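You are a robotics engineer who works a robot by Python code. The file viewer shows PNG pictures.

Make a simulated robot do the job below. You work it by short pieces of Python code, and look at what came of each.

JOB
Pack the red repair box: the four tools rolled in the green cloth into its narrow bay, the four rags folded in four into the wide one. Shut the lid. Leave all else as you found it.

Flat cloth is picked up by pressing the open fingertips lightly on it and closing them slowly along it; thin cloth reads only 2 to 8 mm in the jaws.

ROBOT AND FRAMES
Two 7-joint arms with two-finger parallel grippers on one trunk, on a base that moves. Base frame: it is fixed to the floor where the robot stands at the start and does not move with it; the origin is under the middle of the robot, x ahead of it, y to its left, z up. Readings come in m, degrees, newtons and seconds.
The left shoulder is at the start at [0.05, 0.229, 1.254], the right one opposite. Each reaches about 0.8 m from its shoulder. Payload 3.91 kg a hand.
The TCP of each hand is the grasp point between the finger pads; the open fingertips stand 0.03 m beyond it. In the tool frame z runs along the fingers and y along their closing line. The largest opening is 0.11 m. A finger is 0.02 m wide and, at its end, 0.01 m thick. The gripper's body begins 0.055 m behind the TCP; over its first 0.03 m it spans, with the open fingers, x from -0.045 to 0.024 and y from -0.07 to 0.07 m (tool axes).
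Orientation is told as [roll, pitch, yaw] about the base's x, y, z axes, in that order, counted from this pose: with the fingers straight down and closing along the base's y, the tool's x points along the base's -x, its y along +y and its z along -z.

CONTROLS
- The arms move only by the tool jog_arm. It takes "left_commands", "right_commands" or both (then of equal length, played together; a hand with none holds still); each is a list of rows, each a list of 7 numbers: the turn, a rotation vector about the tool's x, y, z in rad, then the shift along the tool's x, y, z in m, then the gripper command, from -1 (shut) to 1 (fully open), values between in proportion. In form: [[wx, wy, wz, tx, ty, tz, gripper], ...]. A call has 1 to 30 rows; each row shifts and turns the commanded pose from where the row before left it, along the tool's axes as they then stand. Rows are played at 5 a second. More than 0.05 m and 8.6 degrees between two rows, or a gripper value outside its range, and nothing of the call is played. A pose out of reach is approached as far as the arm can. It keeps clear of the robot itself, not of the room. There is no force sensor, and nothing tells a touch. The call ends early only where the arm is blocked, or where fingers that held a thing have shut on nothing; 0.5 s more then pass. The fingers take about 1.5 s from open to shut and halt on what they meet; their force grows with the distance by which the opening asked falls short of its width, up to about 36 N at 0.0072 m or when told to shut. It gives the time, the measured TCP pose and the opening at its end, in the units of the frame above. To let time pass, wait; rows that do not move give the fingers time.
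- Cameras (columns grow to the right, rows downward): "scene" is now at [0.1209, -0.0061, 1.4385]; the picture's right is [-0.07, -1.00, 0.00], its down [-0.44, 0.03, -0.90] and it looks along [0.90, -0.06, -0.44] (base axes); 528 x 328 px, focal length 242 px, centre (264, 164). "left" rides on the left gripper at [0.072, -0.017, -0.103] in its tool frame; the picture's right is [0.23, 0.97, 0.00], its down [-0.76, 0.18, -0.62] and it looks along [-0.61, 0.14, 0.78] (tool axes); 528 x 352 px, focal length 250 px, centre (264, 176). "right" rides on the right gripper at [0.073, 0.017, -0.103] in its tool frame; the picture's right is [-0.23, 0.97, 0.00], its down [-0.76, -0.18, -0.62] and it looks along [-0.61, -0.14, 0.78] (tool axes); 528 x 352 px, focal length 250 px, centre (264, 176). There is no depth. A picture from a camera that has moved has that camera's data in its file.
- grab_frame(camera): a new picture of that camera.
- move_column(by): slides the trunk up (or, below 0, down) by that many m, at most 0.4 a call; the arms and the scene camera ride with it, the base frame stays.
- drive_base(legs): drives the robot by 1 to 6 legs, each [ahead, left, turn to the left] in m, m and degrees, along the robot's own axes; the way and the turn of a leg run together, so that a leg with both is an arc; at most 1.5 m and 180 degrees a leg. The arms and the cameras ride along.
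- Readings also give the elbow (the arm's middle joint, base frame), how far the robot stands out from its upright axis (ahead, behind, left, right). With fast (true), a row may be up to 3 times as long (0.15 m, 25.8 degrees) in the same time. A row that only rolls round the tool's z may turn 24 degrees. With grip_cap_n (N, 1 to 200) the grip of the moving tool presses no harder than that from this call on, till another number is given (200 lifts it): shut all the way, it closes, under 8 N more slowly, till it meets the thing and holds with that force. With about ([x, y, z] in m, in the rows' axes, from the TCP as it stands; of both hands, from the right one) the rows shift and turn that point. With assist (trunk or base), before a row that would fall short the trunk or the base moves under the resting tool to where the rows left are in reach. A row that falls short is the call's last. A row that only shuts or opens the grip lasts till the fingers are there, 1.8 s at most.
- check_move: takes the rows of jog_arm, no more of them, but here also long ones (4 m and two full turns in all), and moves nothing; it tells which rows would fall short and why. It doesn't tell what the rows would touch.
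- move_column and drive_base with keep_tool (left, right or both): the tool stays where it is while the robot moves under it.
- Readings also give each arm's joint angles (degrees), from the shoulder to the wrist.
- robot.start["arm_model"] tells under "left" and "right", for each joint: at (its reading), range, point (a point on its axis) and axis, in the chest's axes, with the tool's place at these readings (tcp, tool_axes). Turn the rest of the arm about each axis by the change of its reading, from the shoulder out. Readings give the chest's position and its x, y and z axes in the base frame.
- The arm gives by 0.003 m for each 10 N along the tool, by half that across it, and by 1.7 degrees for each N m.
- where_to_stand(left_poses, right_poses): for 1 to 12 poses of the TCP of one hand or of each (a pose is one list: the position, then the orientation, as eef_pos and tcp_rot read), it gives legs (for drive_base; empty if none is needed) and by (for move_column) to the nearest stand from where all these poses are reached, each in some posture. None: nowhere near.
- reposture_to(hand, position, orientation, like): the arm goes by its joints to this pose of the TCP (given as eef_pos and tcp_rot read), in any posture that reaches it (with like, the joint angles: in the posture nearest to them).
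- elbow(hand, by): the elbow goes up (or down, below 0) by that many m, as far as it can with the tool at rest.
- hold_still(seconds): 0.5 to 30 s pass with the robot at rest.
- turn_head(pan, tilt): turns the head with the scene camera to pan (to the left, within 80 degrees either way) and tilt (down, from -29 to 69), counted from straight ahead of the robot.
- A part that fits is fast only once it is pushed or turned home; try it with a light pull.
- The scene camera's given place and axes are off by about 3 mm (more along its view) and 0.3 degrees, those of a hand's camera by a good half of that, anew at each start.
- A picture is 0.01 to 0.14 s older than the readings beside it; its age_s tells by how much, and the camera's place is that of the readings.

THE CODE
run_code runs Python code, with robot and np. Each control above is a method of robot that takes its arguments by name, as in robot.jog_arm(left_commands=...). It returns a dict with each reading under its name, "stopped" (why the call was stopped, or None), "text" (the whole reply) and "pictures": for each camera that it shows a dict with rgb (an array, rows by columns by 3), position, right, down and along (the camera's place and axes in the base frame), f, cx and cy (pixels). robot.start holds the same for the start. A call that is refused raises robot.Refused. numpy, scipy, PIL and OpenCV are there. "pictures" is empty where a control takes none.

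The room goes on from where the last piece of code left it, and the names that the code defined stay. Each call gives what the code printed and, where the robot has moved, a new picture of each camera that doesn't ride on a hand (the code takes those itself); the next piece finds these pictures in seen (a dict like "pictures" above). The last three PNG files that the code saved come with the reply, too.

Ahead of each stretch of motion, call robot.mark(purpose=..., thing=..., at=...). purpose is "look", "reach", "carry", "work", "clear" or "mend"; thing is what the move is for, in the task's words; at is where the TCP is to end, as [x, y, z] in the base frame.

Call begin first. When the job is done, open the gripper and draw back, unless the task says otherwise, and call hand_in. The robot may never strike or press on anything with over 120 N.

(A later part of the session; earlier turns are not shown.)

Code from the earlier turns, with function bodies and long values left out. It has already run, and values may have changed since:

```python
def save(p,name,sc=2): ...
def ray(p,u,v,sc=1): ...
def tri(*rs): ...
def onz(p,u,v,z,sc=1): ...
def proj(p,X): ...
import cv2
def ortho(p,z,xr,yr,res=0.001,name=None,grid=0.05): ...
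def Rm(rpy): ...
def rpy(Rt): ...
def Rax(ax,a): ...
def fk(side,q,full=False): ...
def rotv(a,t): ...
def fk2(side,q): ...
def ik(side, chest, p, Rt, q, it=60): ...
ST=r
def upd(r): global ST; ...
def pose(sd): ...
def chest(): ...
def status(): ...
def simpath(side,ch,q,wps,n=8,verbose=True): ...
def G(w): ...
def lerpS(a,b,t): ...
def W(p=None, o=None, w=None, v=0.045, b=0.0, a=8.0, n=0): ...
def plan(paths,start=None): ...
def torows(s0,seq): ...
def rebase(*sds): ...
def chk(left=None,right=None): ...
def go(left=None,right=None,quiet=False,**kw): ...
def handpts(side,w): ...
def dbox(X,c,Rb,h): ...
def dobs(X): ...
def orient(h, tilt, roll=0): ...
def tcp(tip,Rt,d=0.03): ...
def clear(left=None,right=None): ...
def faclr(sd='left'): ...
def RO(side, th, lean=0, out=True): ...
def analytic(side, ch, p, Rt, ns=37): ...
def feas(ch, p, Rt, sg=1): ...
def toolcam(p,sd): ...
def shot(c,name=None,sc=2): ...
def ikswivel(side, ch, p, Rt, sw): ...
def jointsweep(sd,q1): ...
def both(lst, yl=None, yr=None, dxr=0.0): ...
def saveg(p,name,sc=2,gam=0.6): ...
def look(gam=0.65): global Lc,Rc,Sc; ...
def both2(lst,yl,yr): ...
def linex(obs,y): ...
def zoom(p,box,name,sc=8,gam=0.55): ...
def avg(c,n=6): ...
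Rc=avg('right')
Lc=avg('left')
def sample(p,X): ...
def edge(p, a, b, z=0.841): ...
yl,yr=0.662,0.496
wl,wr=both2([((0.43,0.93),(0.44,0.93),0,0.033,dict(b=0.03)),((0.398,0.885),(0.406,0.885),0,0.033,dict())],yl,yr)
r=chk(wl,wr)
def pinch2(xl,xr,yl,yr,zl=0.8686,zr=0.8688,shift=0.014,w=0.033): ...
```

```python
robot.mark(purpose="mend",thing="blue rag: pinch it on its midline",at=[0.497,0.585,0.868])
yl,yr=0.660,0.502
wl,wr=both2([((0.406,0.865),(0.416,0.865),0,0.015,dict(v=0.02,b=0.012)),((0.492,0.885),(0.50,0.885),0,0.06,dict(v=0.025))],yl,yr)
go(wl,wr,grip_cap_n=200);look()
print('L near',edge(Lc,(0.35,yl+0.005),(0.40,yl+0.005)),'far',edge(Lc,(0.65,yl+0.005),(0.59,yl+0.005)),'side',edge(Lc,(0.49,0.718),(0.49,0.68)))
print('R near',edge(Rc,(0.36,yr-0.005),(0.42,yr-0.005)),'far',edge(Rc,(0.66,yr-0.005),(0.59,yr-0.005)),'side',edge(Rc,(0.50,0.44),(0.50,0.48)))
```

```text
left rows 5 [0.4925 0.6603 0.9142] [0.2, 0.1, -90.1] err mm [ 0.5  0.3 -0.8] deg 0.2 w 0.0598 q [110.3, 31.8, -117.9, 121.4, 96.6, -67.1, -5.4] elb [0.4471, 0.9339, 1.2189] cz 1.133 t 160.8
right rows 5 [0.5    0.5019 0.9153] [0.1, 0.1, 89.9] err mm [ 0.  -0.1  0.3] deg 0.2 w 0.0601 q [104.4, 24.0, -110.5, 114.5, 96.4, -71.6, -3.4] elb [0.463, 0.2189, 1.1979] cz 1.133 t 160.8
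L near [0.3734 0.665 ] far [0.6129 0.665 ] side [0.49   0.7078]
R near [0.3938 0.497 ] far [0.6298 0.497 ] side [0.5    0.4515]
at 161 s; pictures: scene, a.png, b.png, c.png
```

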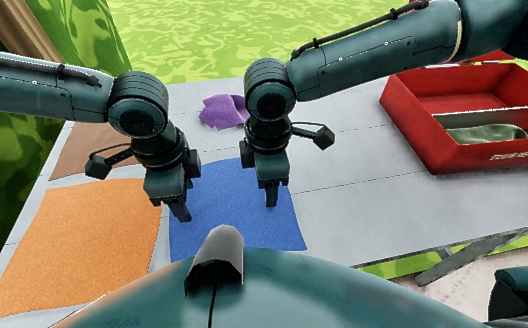

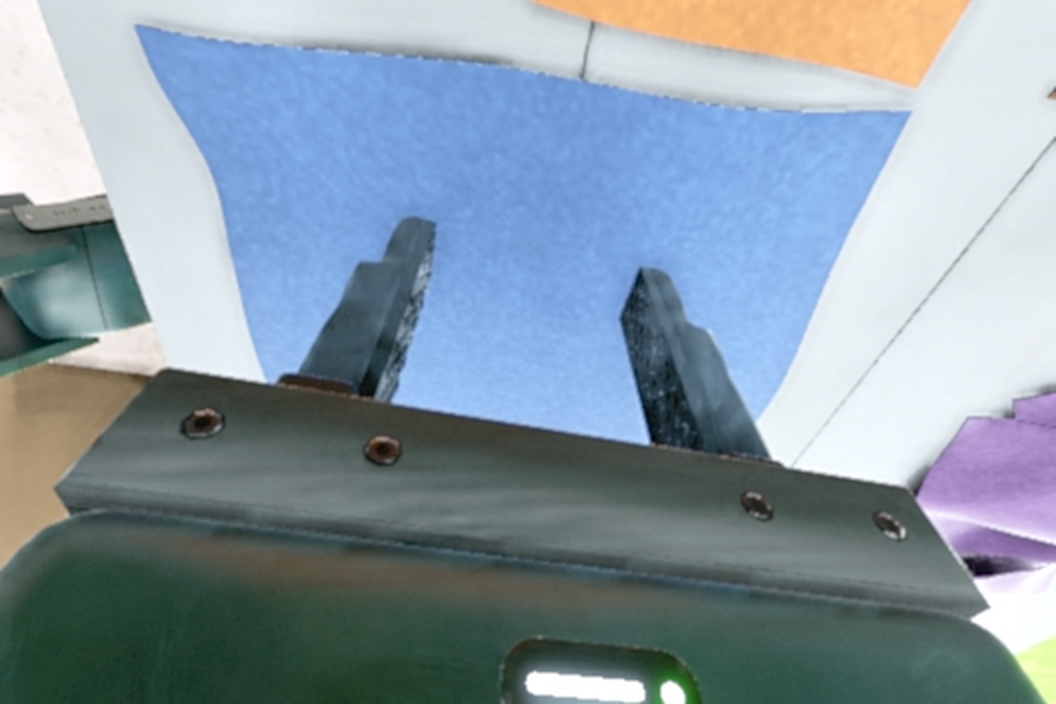

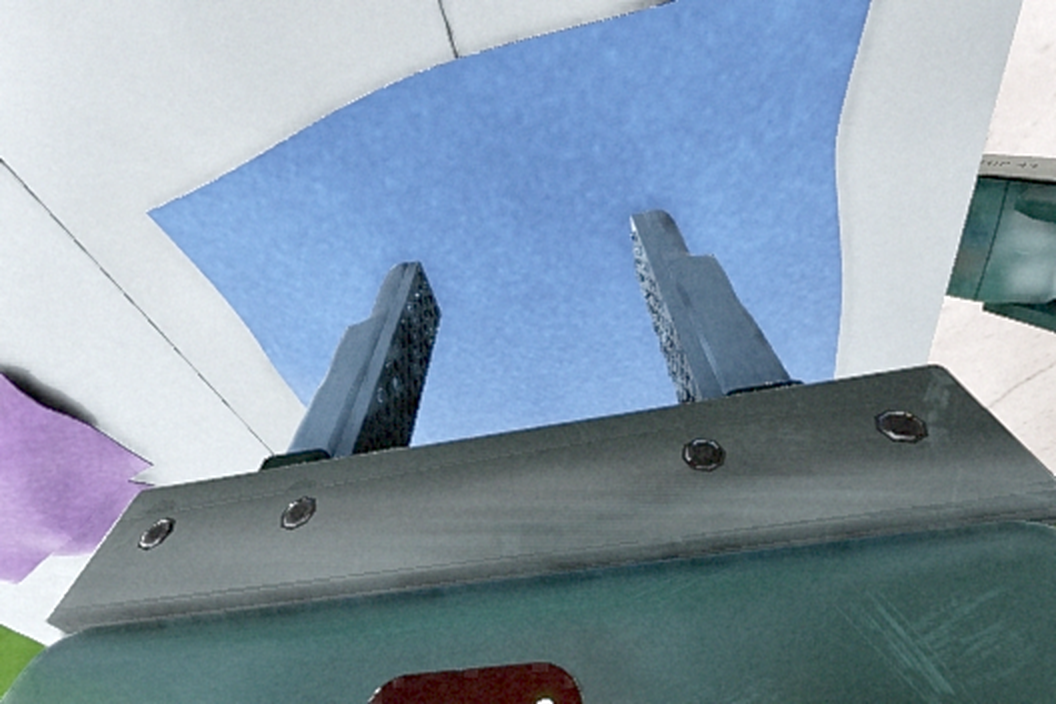

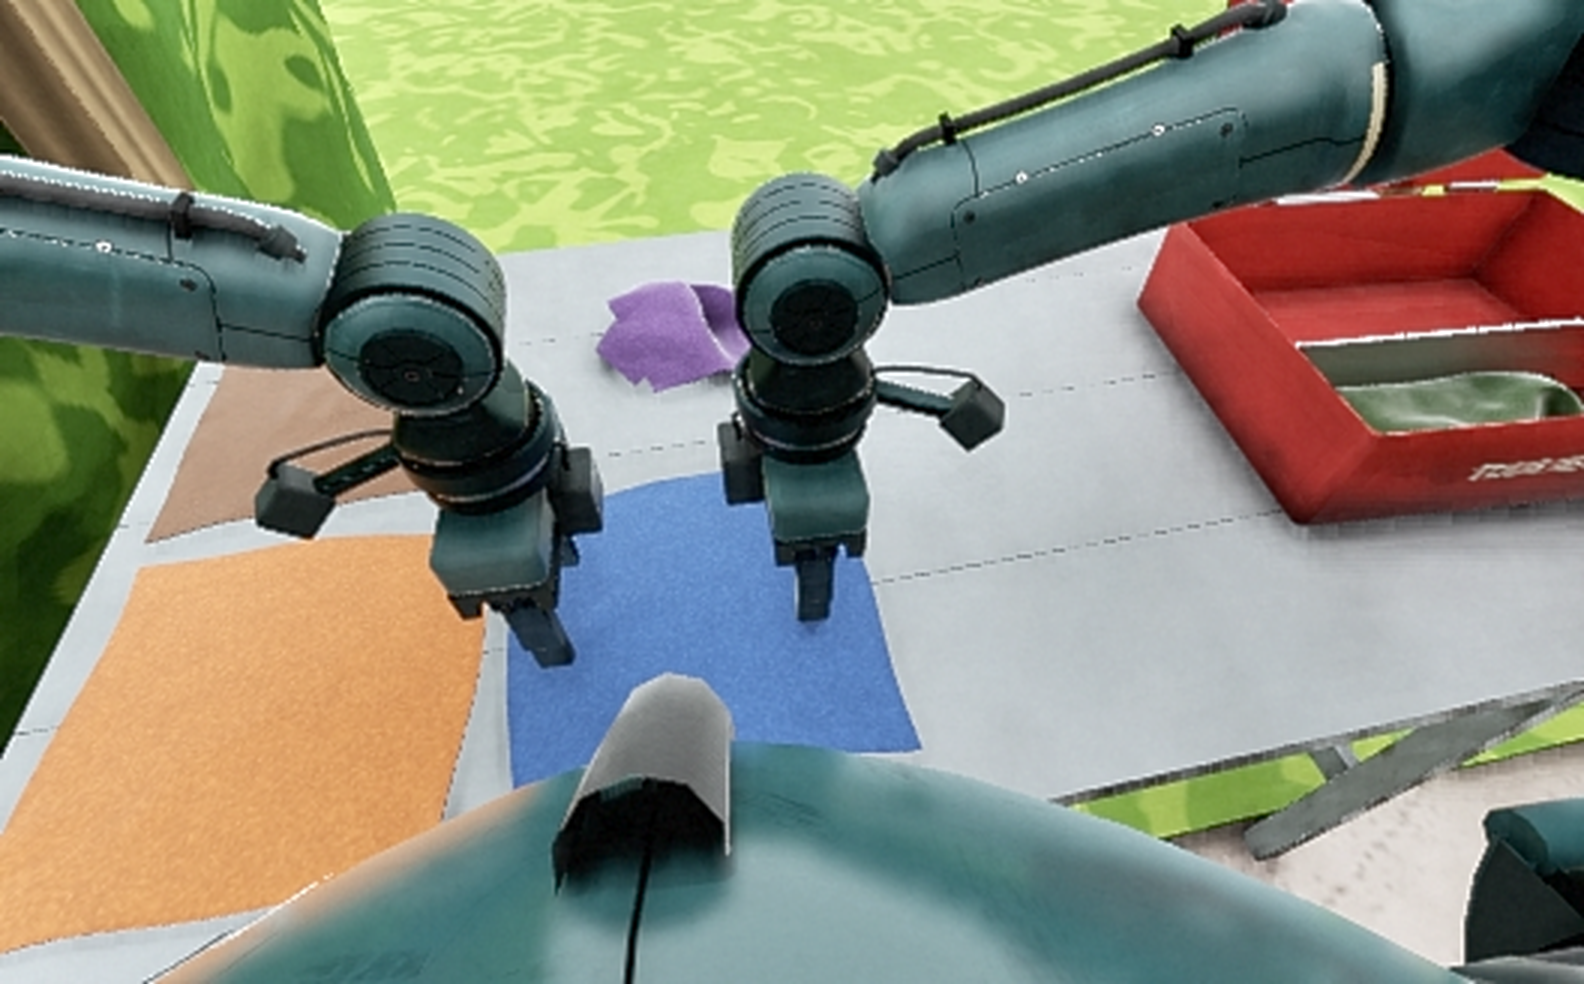

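```python
a,b=Rax('z',5)@RO('left',0),Rax('z',5)@RO('right',0)
pl,pr=np.array([0.492,0.667]),np.array([0.510,0.494])
go([W([*pl,0.878],a,0.06,v=0.015,b=0.003),W([*pl,0.8682],v=0.005)],[W([*pr,0.878],b,0.06),W([*pr,0.8682])])
go([W(w=0.0385,n=7)],[W(w=0.0385)]);look()
```

```text
left rows 5 [0.4919 0.6672 0.8698] [0.2, 0.1, -85.0] err mm [-0.1  0.2  1.6] deg 0.2 w 0.0598 q [105.0, 31.5, -121.5, 120.5, 89.3, -63.4, 1.2] elb [0.454, 0.9329, 1.194] cz 1.1334 t 162.1
right rows 5 [0.5097 0.4938 0.8702] [0.1, 0.1, 94.8] err mm [-0.3 -0.2  2. ] deg 0.2 w 0.0601 q [99.0, 24.0, -113.8, 111.7, 90.5, -68.5, -9.6] elb [0.4679, 0.218, 1.1709] cz 1.1334 t 162.1
left rows 7 [0.4923 0.6669 0.8698] [0.3, 0.0, -84.9] err mm [ 0.3 -0.1  1.6] deg 0.3 w 0.0381 q [105.0, 31.5, -121.4, 120.5, 89.3, -63.5, 1.3] elb [0.454, 0.9329, 1.194] cz 1.1332 t 165.3
right rows 7 [0.5096 0.4941 0.8702] [0.1, 0.1, 94.9] err mm [-0.4  0.1  2. ] deg 0.2 w 0.0378 q [99.0, 24.0, -113.8, 111.8, 90.4, -68.4, -9.6] elb [0.4679, 0.2179, 1.1699] cz 1.1332 t 165.3
at 165 s; pictures: scene, a.png, b.png, c.png
```

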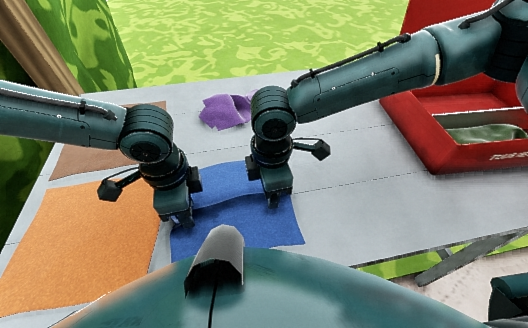

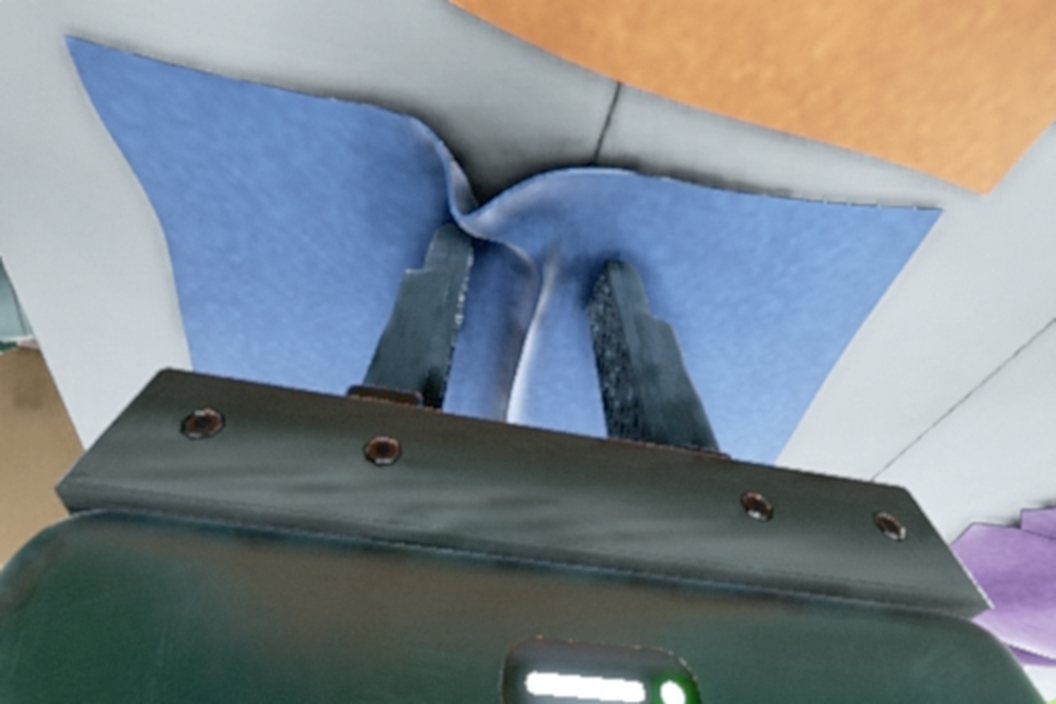

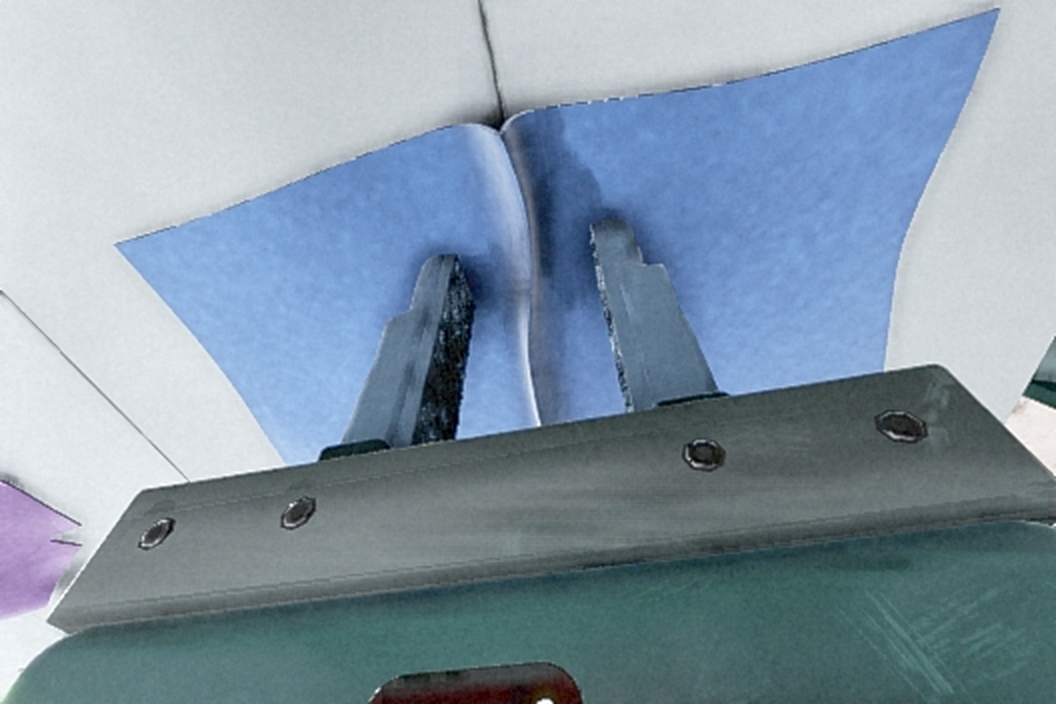

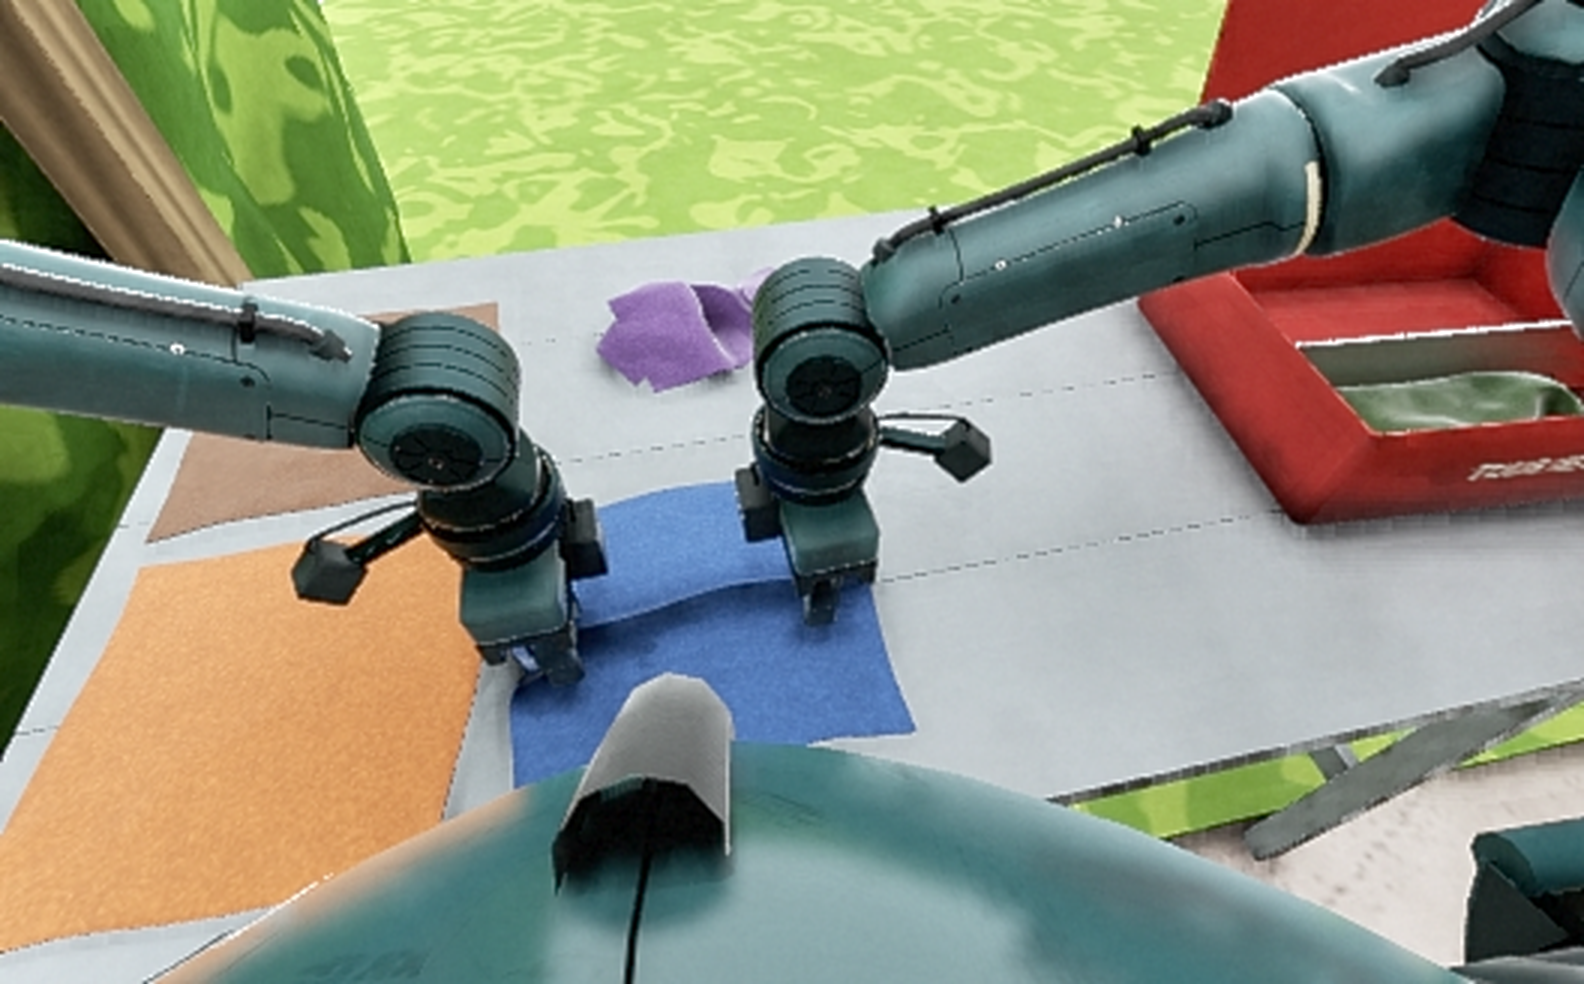

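```python
go([W(w=0.018,n=3),W(w=0.0)],[W(w=0.018),W(w=0.0)],grip_cap_n=20)
robot.mark(purpose="work",thing="blue rag: first fold",at=[0.61,0.58,0.878])
yl,yr=0.667,0.492
if min(ST['left_grip_width'],ST['right_grip_width'])>0.001:
    go(*both([(0.497,0.955,0,None,dict(v=0.025))],yl,yr));look()
```

```text
left rows 4 [0.4926 0.6665 0.87  ] [0.0, 0.1, -85.1] err mm [ 0.6 -0.5  1.8] deg 0.1 w 0.0025 q [105.6, 31.0, -122.2, 120.3, 90.0, -62.9, 1.0] elb [0.4551, 0.931, 1.1969] cz 1.1335 t 168.5
right rows 4 [0.5095 0.4943 0.87  ] [0.1, 0.0, 95.0] err mm [-0.5  0.3  1.8] deg 0.1 w 0.0022 q [98.9, 24.1, -113.8, 111.9, 90.4, -68.4, -9.7] elb [0.4679, 0.2179, 1.1699] cz 1.1335 t 168.5
left rows 5 [0.4968 0.6668 0.9854] [0.2, -0.2, -89.7] err mm [-0.2 -0.2  0.4] deg 0.4 w 0.0025 q [117.7, 35.2, -112.2, 121.0, 106.8, -74.1, -10.0] elb [0.4248, 0.95, 1.2511] cz 1.1349 t 170.0
right rows 5 [0.4963 0.4917 0.986 ] [-0.2, 0.0, 89.9] err mm [-0.7 -0.3  1. ] deg 0.2 w 0.0022 q [111.0, 27.8, -104.3, 116.3, 104.9, -78.3, -5.9] elb [0.445, 0.2, 1.2321] cz 1.1349 t 170.0
at 170 s; pictures: scene, a.png, b.png, c.png
```

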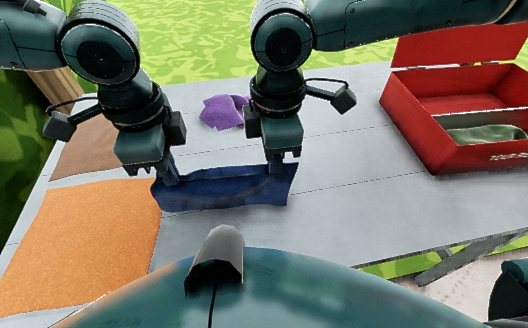

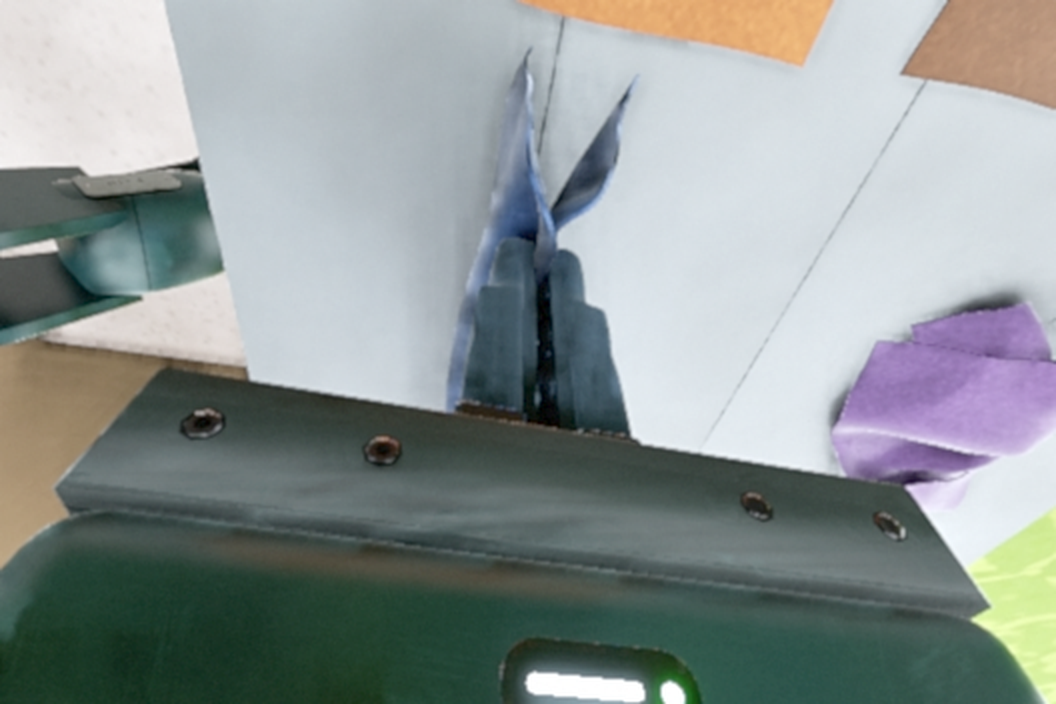

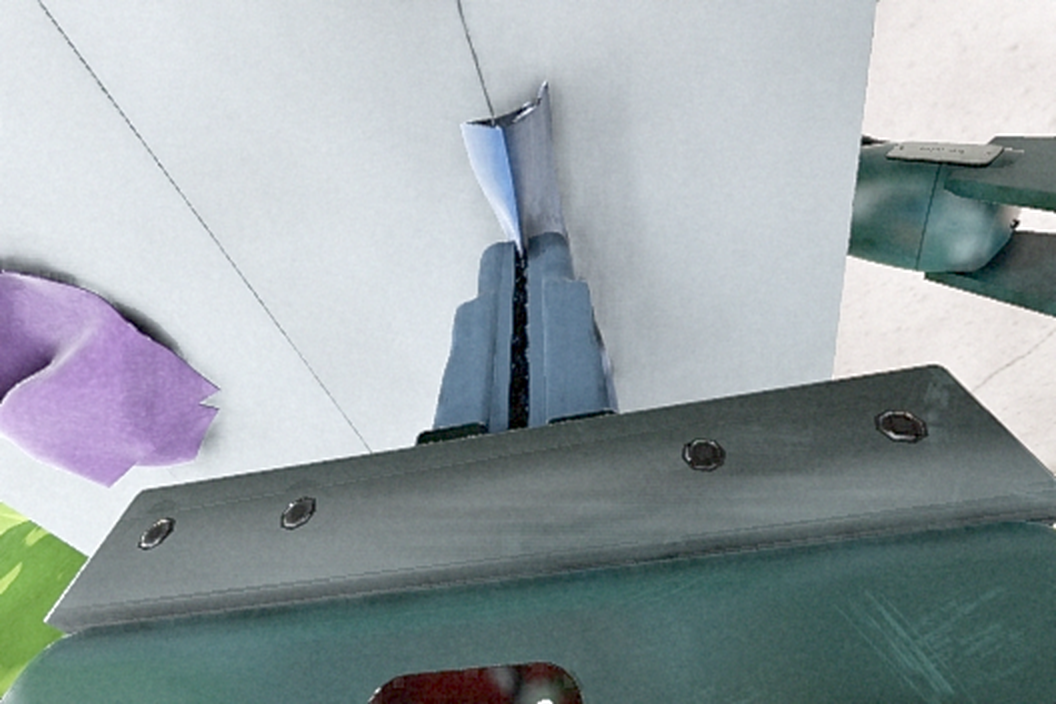

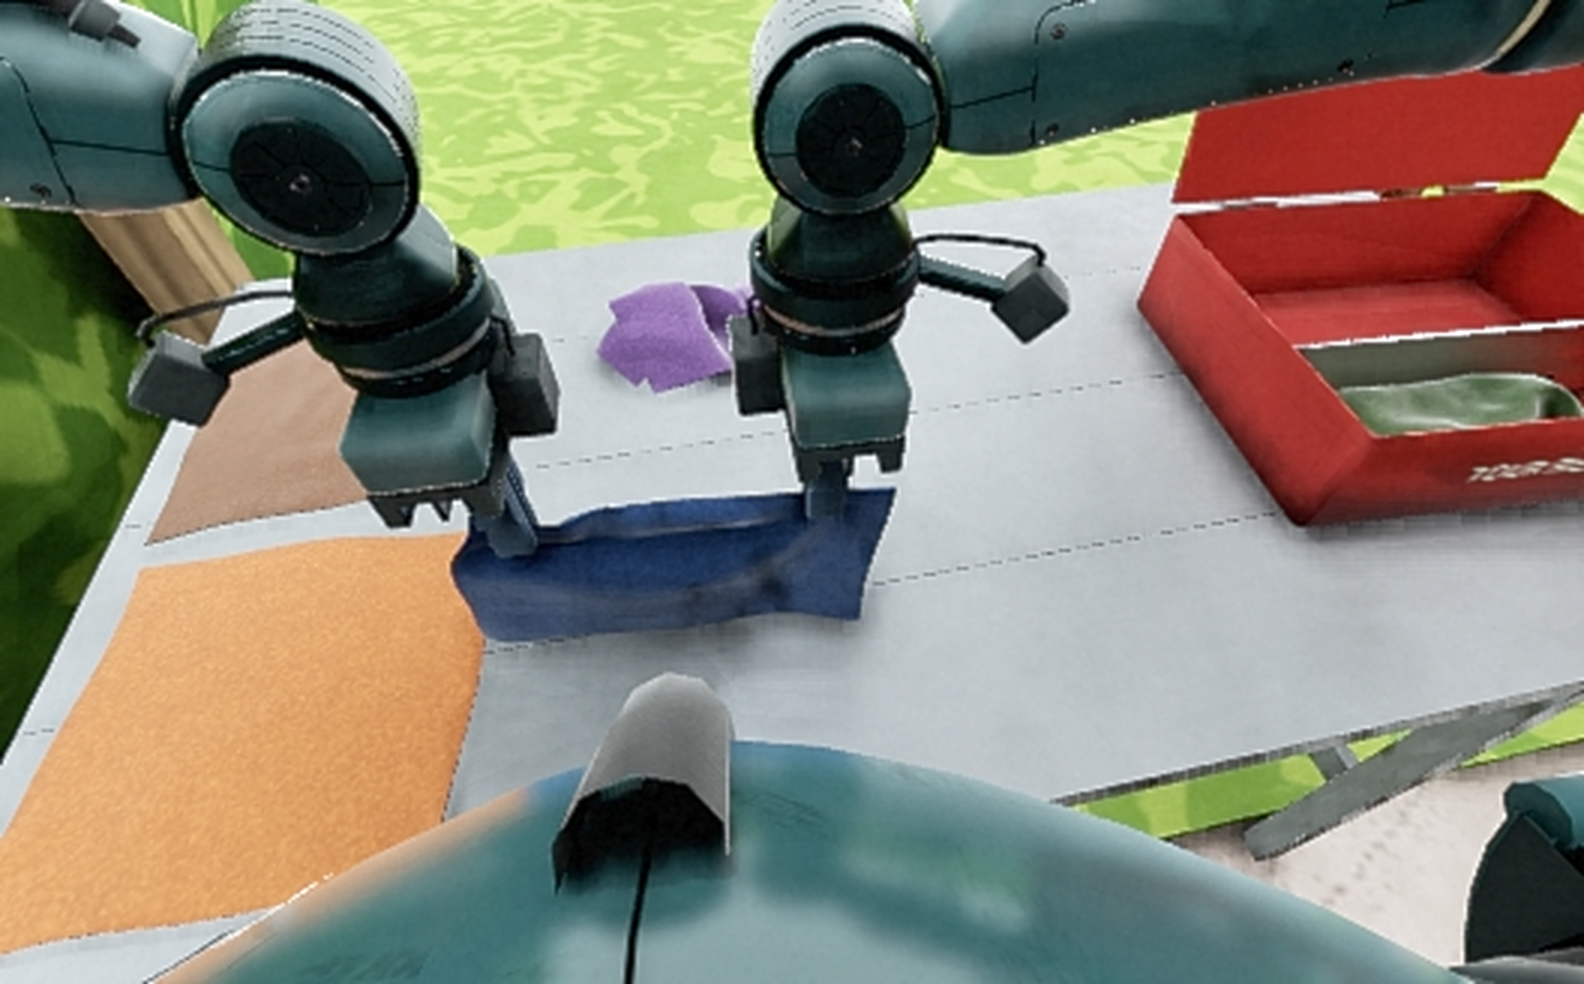

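```python
def laydown(x0,yl,yr,spread=0.003):
    k=dict(v=0.025,b=0.015)
    wl,wr=both([(x0+0.018,0.928,5,None,k),(x0+0.085,0.868,20,None,k),(x0+0.112,0.850,28,None,dict(v=0.02)),(x0+0.115,0.853,28,0.018,dict(n=2)),(x0+0.135,0.885,20,0.025,dict(v=0.02,b=0.015))],yl+spread,yr-spread)
    return wl,wr
wl,wr=laydown(0.497,0.647,0.472)
wl.append(W([0.56,0.76,0.98],RO('left',0),0.06));wr.append(W([0.565,0.56,0.93],[0,0,0],0.06))
wl[-1]['a']=12
r=chk(wl,wr)
if 'every row' in r['text']:
    go(wl,wr,grip_cap_n=200,fast=True);look()
    ortho(Rc,0.842,(0.44,0.7),(0.38,0.76),res=0.0004,name='a.png',grid=0.02)
```

```text
rows 20 | every row is in reach
left rows 20 [0.5605 0.76   0.9794] [0.1, -0.2, -90.2] err mm [ 0.5  0.  -0.6] deg 0.3 w 0.0601 q [116.5, 47.6, -116.2, 111.4, 104.5, -78.1, -31.3] elb [0.391, 1.0032, 1.2252] cz 1.1335 t 176.2
right rows 20 [0.565  0.5598 0.931 ] [-0.1, -0.1, -0.3] err mm [ 0.  -0.2  1. ] deg 0.3 w 0.0598 q [111.4, 8.6, -117.9, 93.4, 111.5, -65.9, 74.6] elb [0.4719, 0.2991, 1.2369] cz 1.1335 t 176.2
at 176 s; pictures: scene, b.png, c.png, a.png
```

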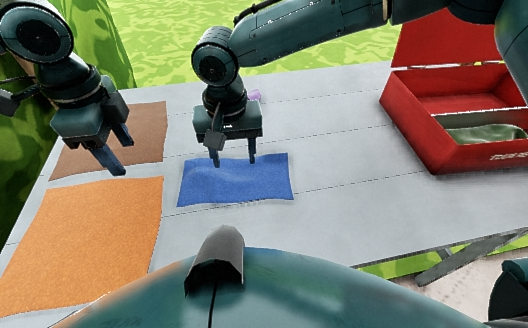

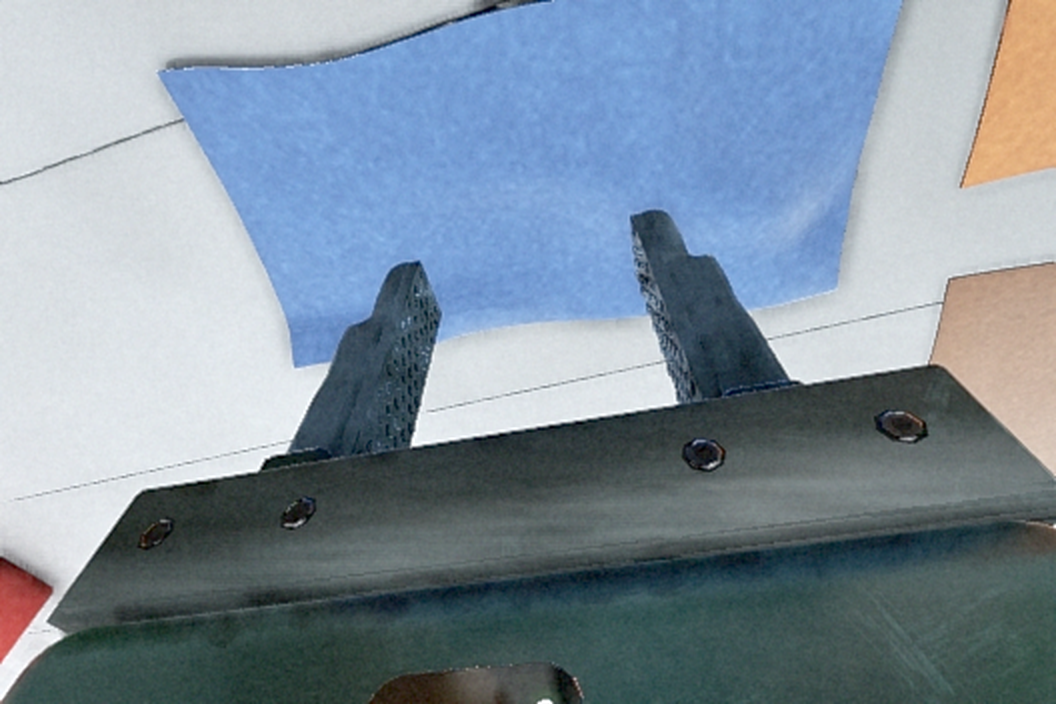

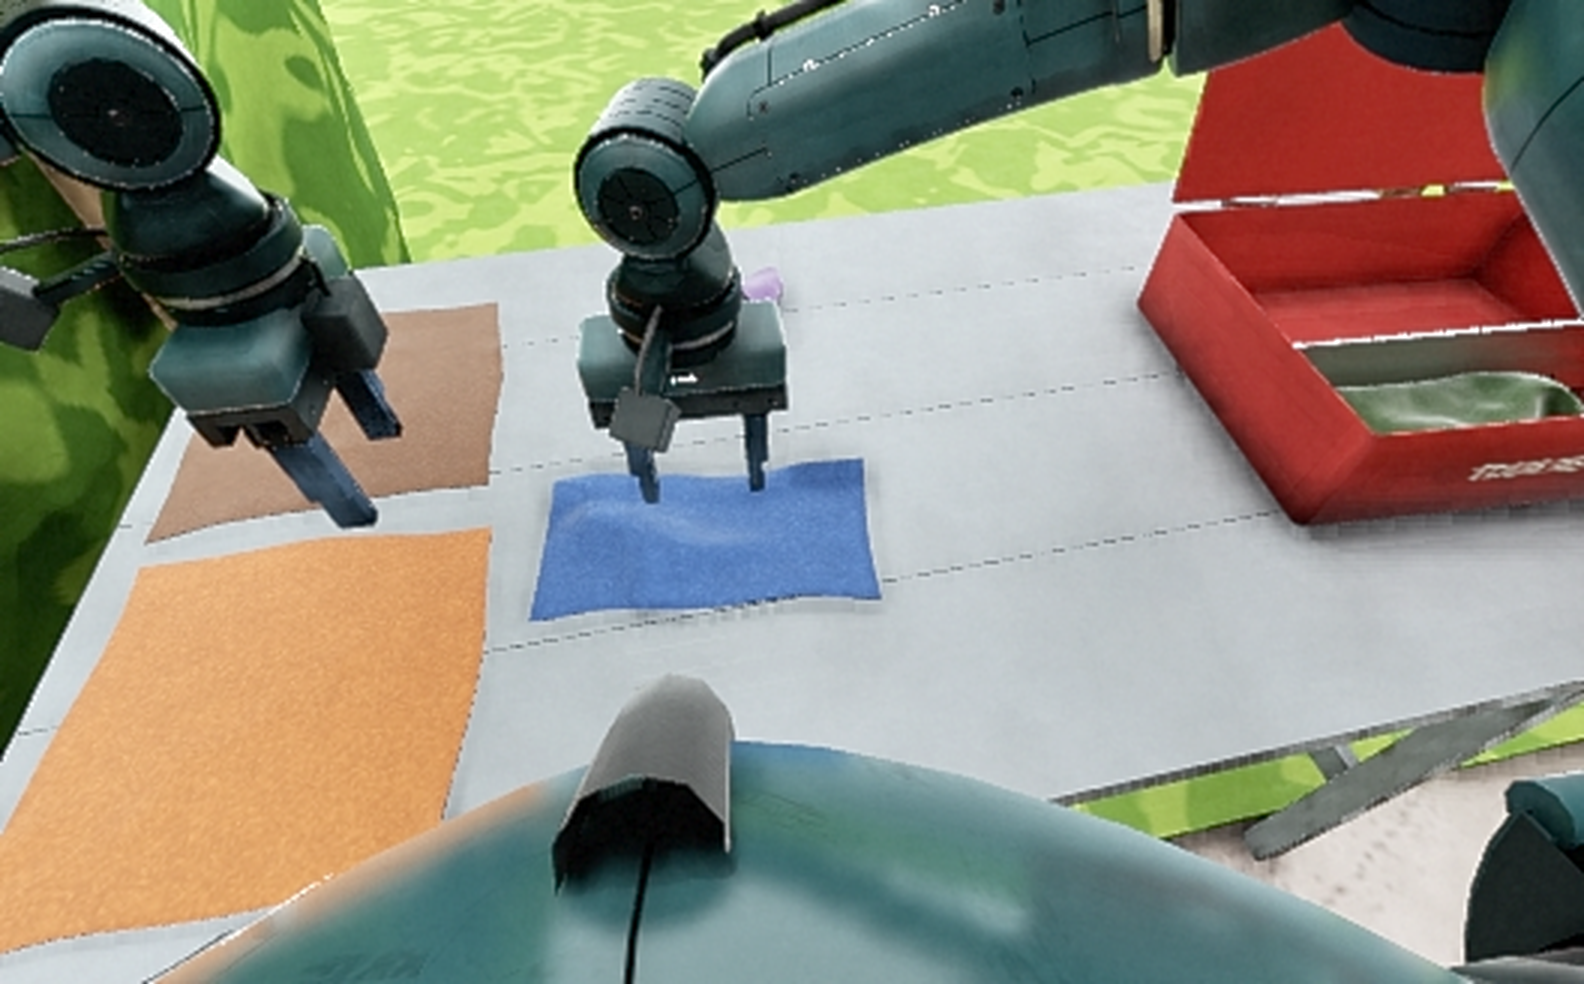

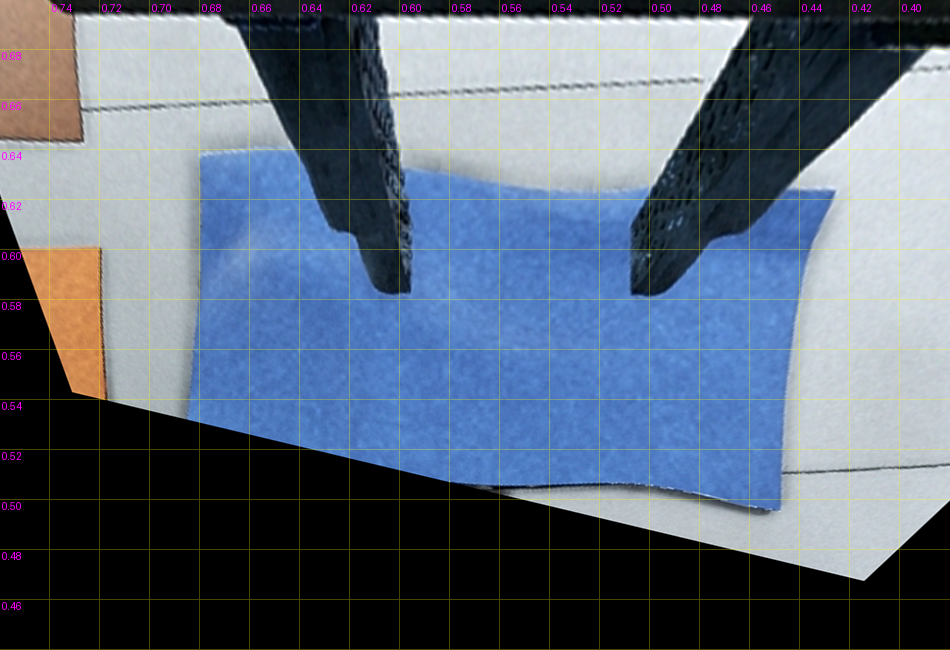

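```python
robot.mark(purpose="work",thing="blue rag: second fold",at=[0.563,0.562,0.869])
go(right=[W([0.563,0.562,0.88],[0,0,-2],0.06,v=0.02,b=0.003),W([0.563,0.562,0.8688],v=0.005)])
go(right=[W(w=0.04,n=5),W(w=0.018,n=3),W(w=0.0)],grip_cap_n=200);look()
```

```text
right rows 5 [0.5628 0.5615 0.8706] [0.0, 0.2, -1.9] err mm [-0.2 -0.5  1.8] deg 0.2 w 0.0598 q [106.0, 5.8, -122.9, 91.9, 107.5, -59.5, 77.8] elb [0.4819, 0.313, 1.2079] cz 1.133 t 177.7
right rows 9 [0.5626 0.5623 0.8719] [-0.2, -0.2, -2.1] err mm [-0.4  0.3  3.1] deg 0.3 w 0.0037 q [106.2, 5.7, -122.8, 92.1, 107.2, -59.7, 78.4] elb [0.481, 0.313, 1.2089] cz 1.133 t 181.8
at 182 s; pictures: scene, a.png, b.png, c.png
```

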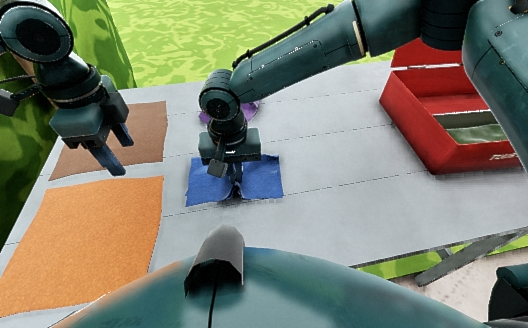

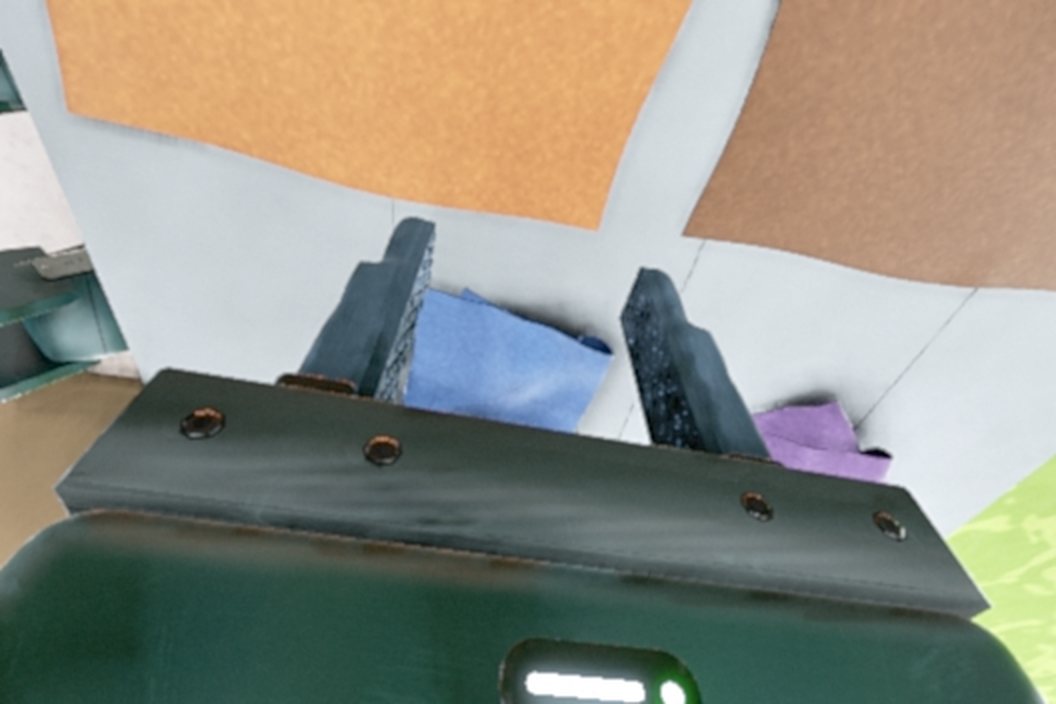

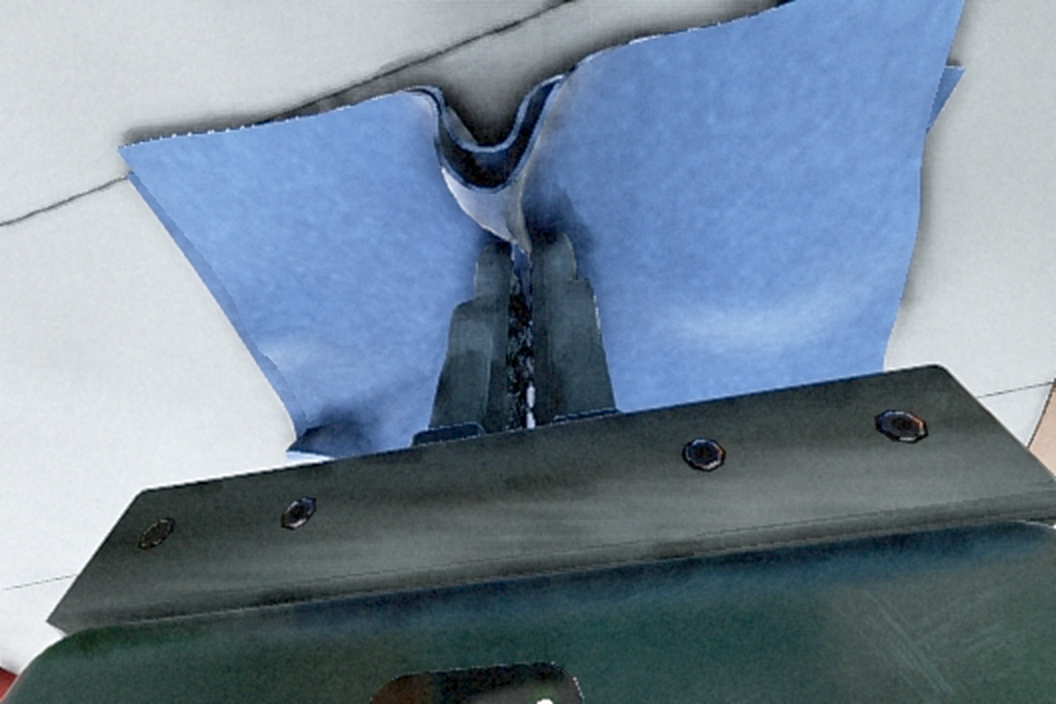

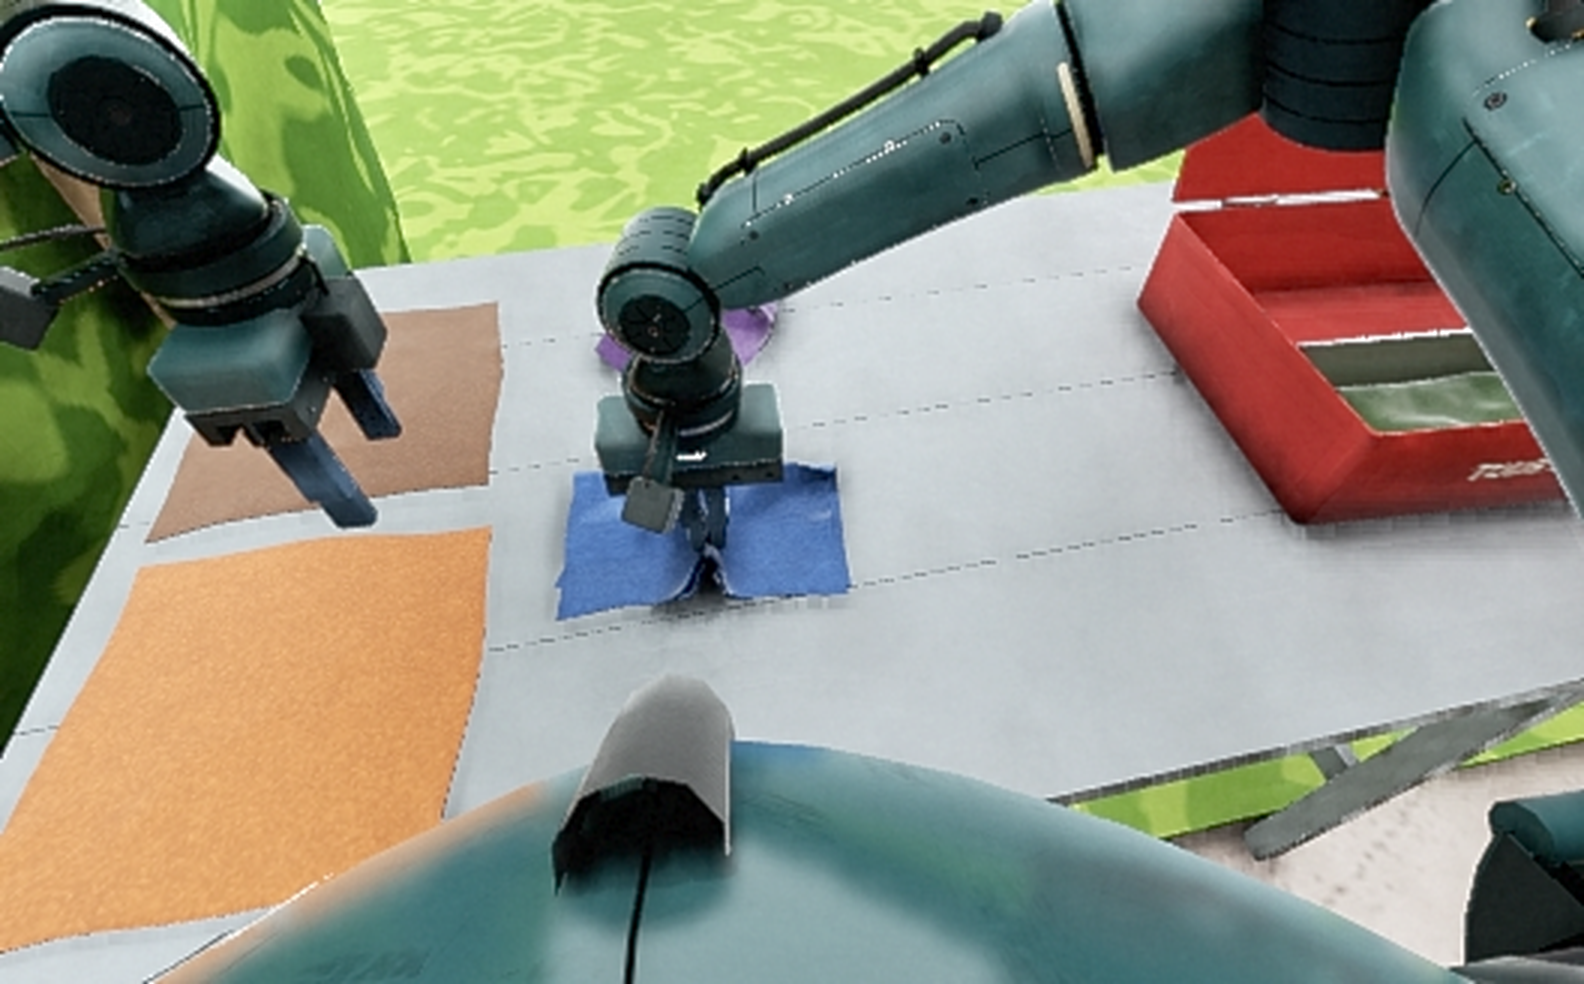

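```python
robot.mark(purpose="carry",thing="blue rag, folded in four",at=[0.718,-0.19,0.885])
go(right=[W([0.563,0.562,1.0],v=0.03,b=0.04),W([0.60,0.40,1.105],[0,0,-2],v=0.035)]);look()
zoom(Sc,(260,40,420,200),'a.png',6,0.7)
```

```text
right rows 10 [0.5995 0.3988 1.1065] [0.0, 0.0, -2.0] err mm [-0.5 -1.2  1.5] deg 0.0 w 0.0034 q [127.3, 33.0, -112.7, 91.5, 120.5, -89.0, 53.3] elb [0.3991, 0.1749, 1.2908] cz 1.1339 t 184.3
at 184 s; pictures: scene, b.png, c.png, a.png
```

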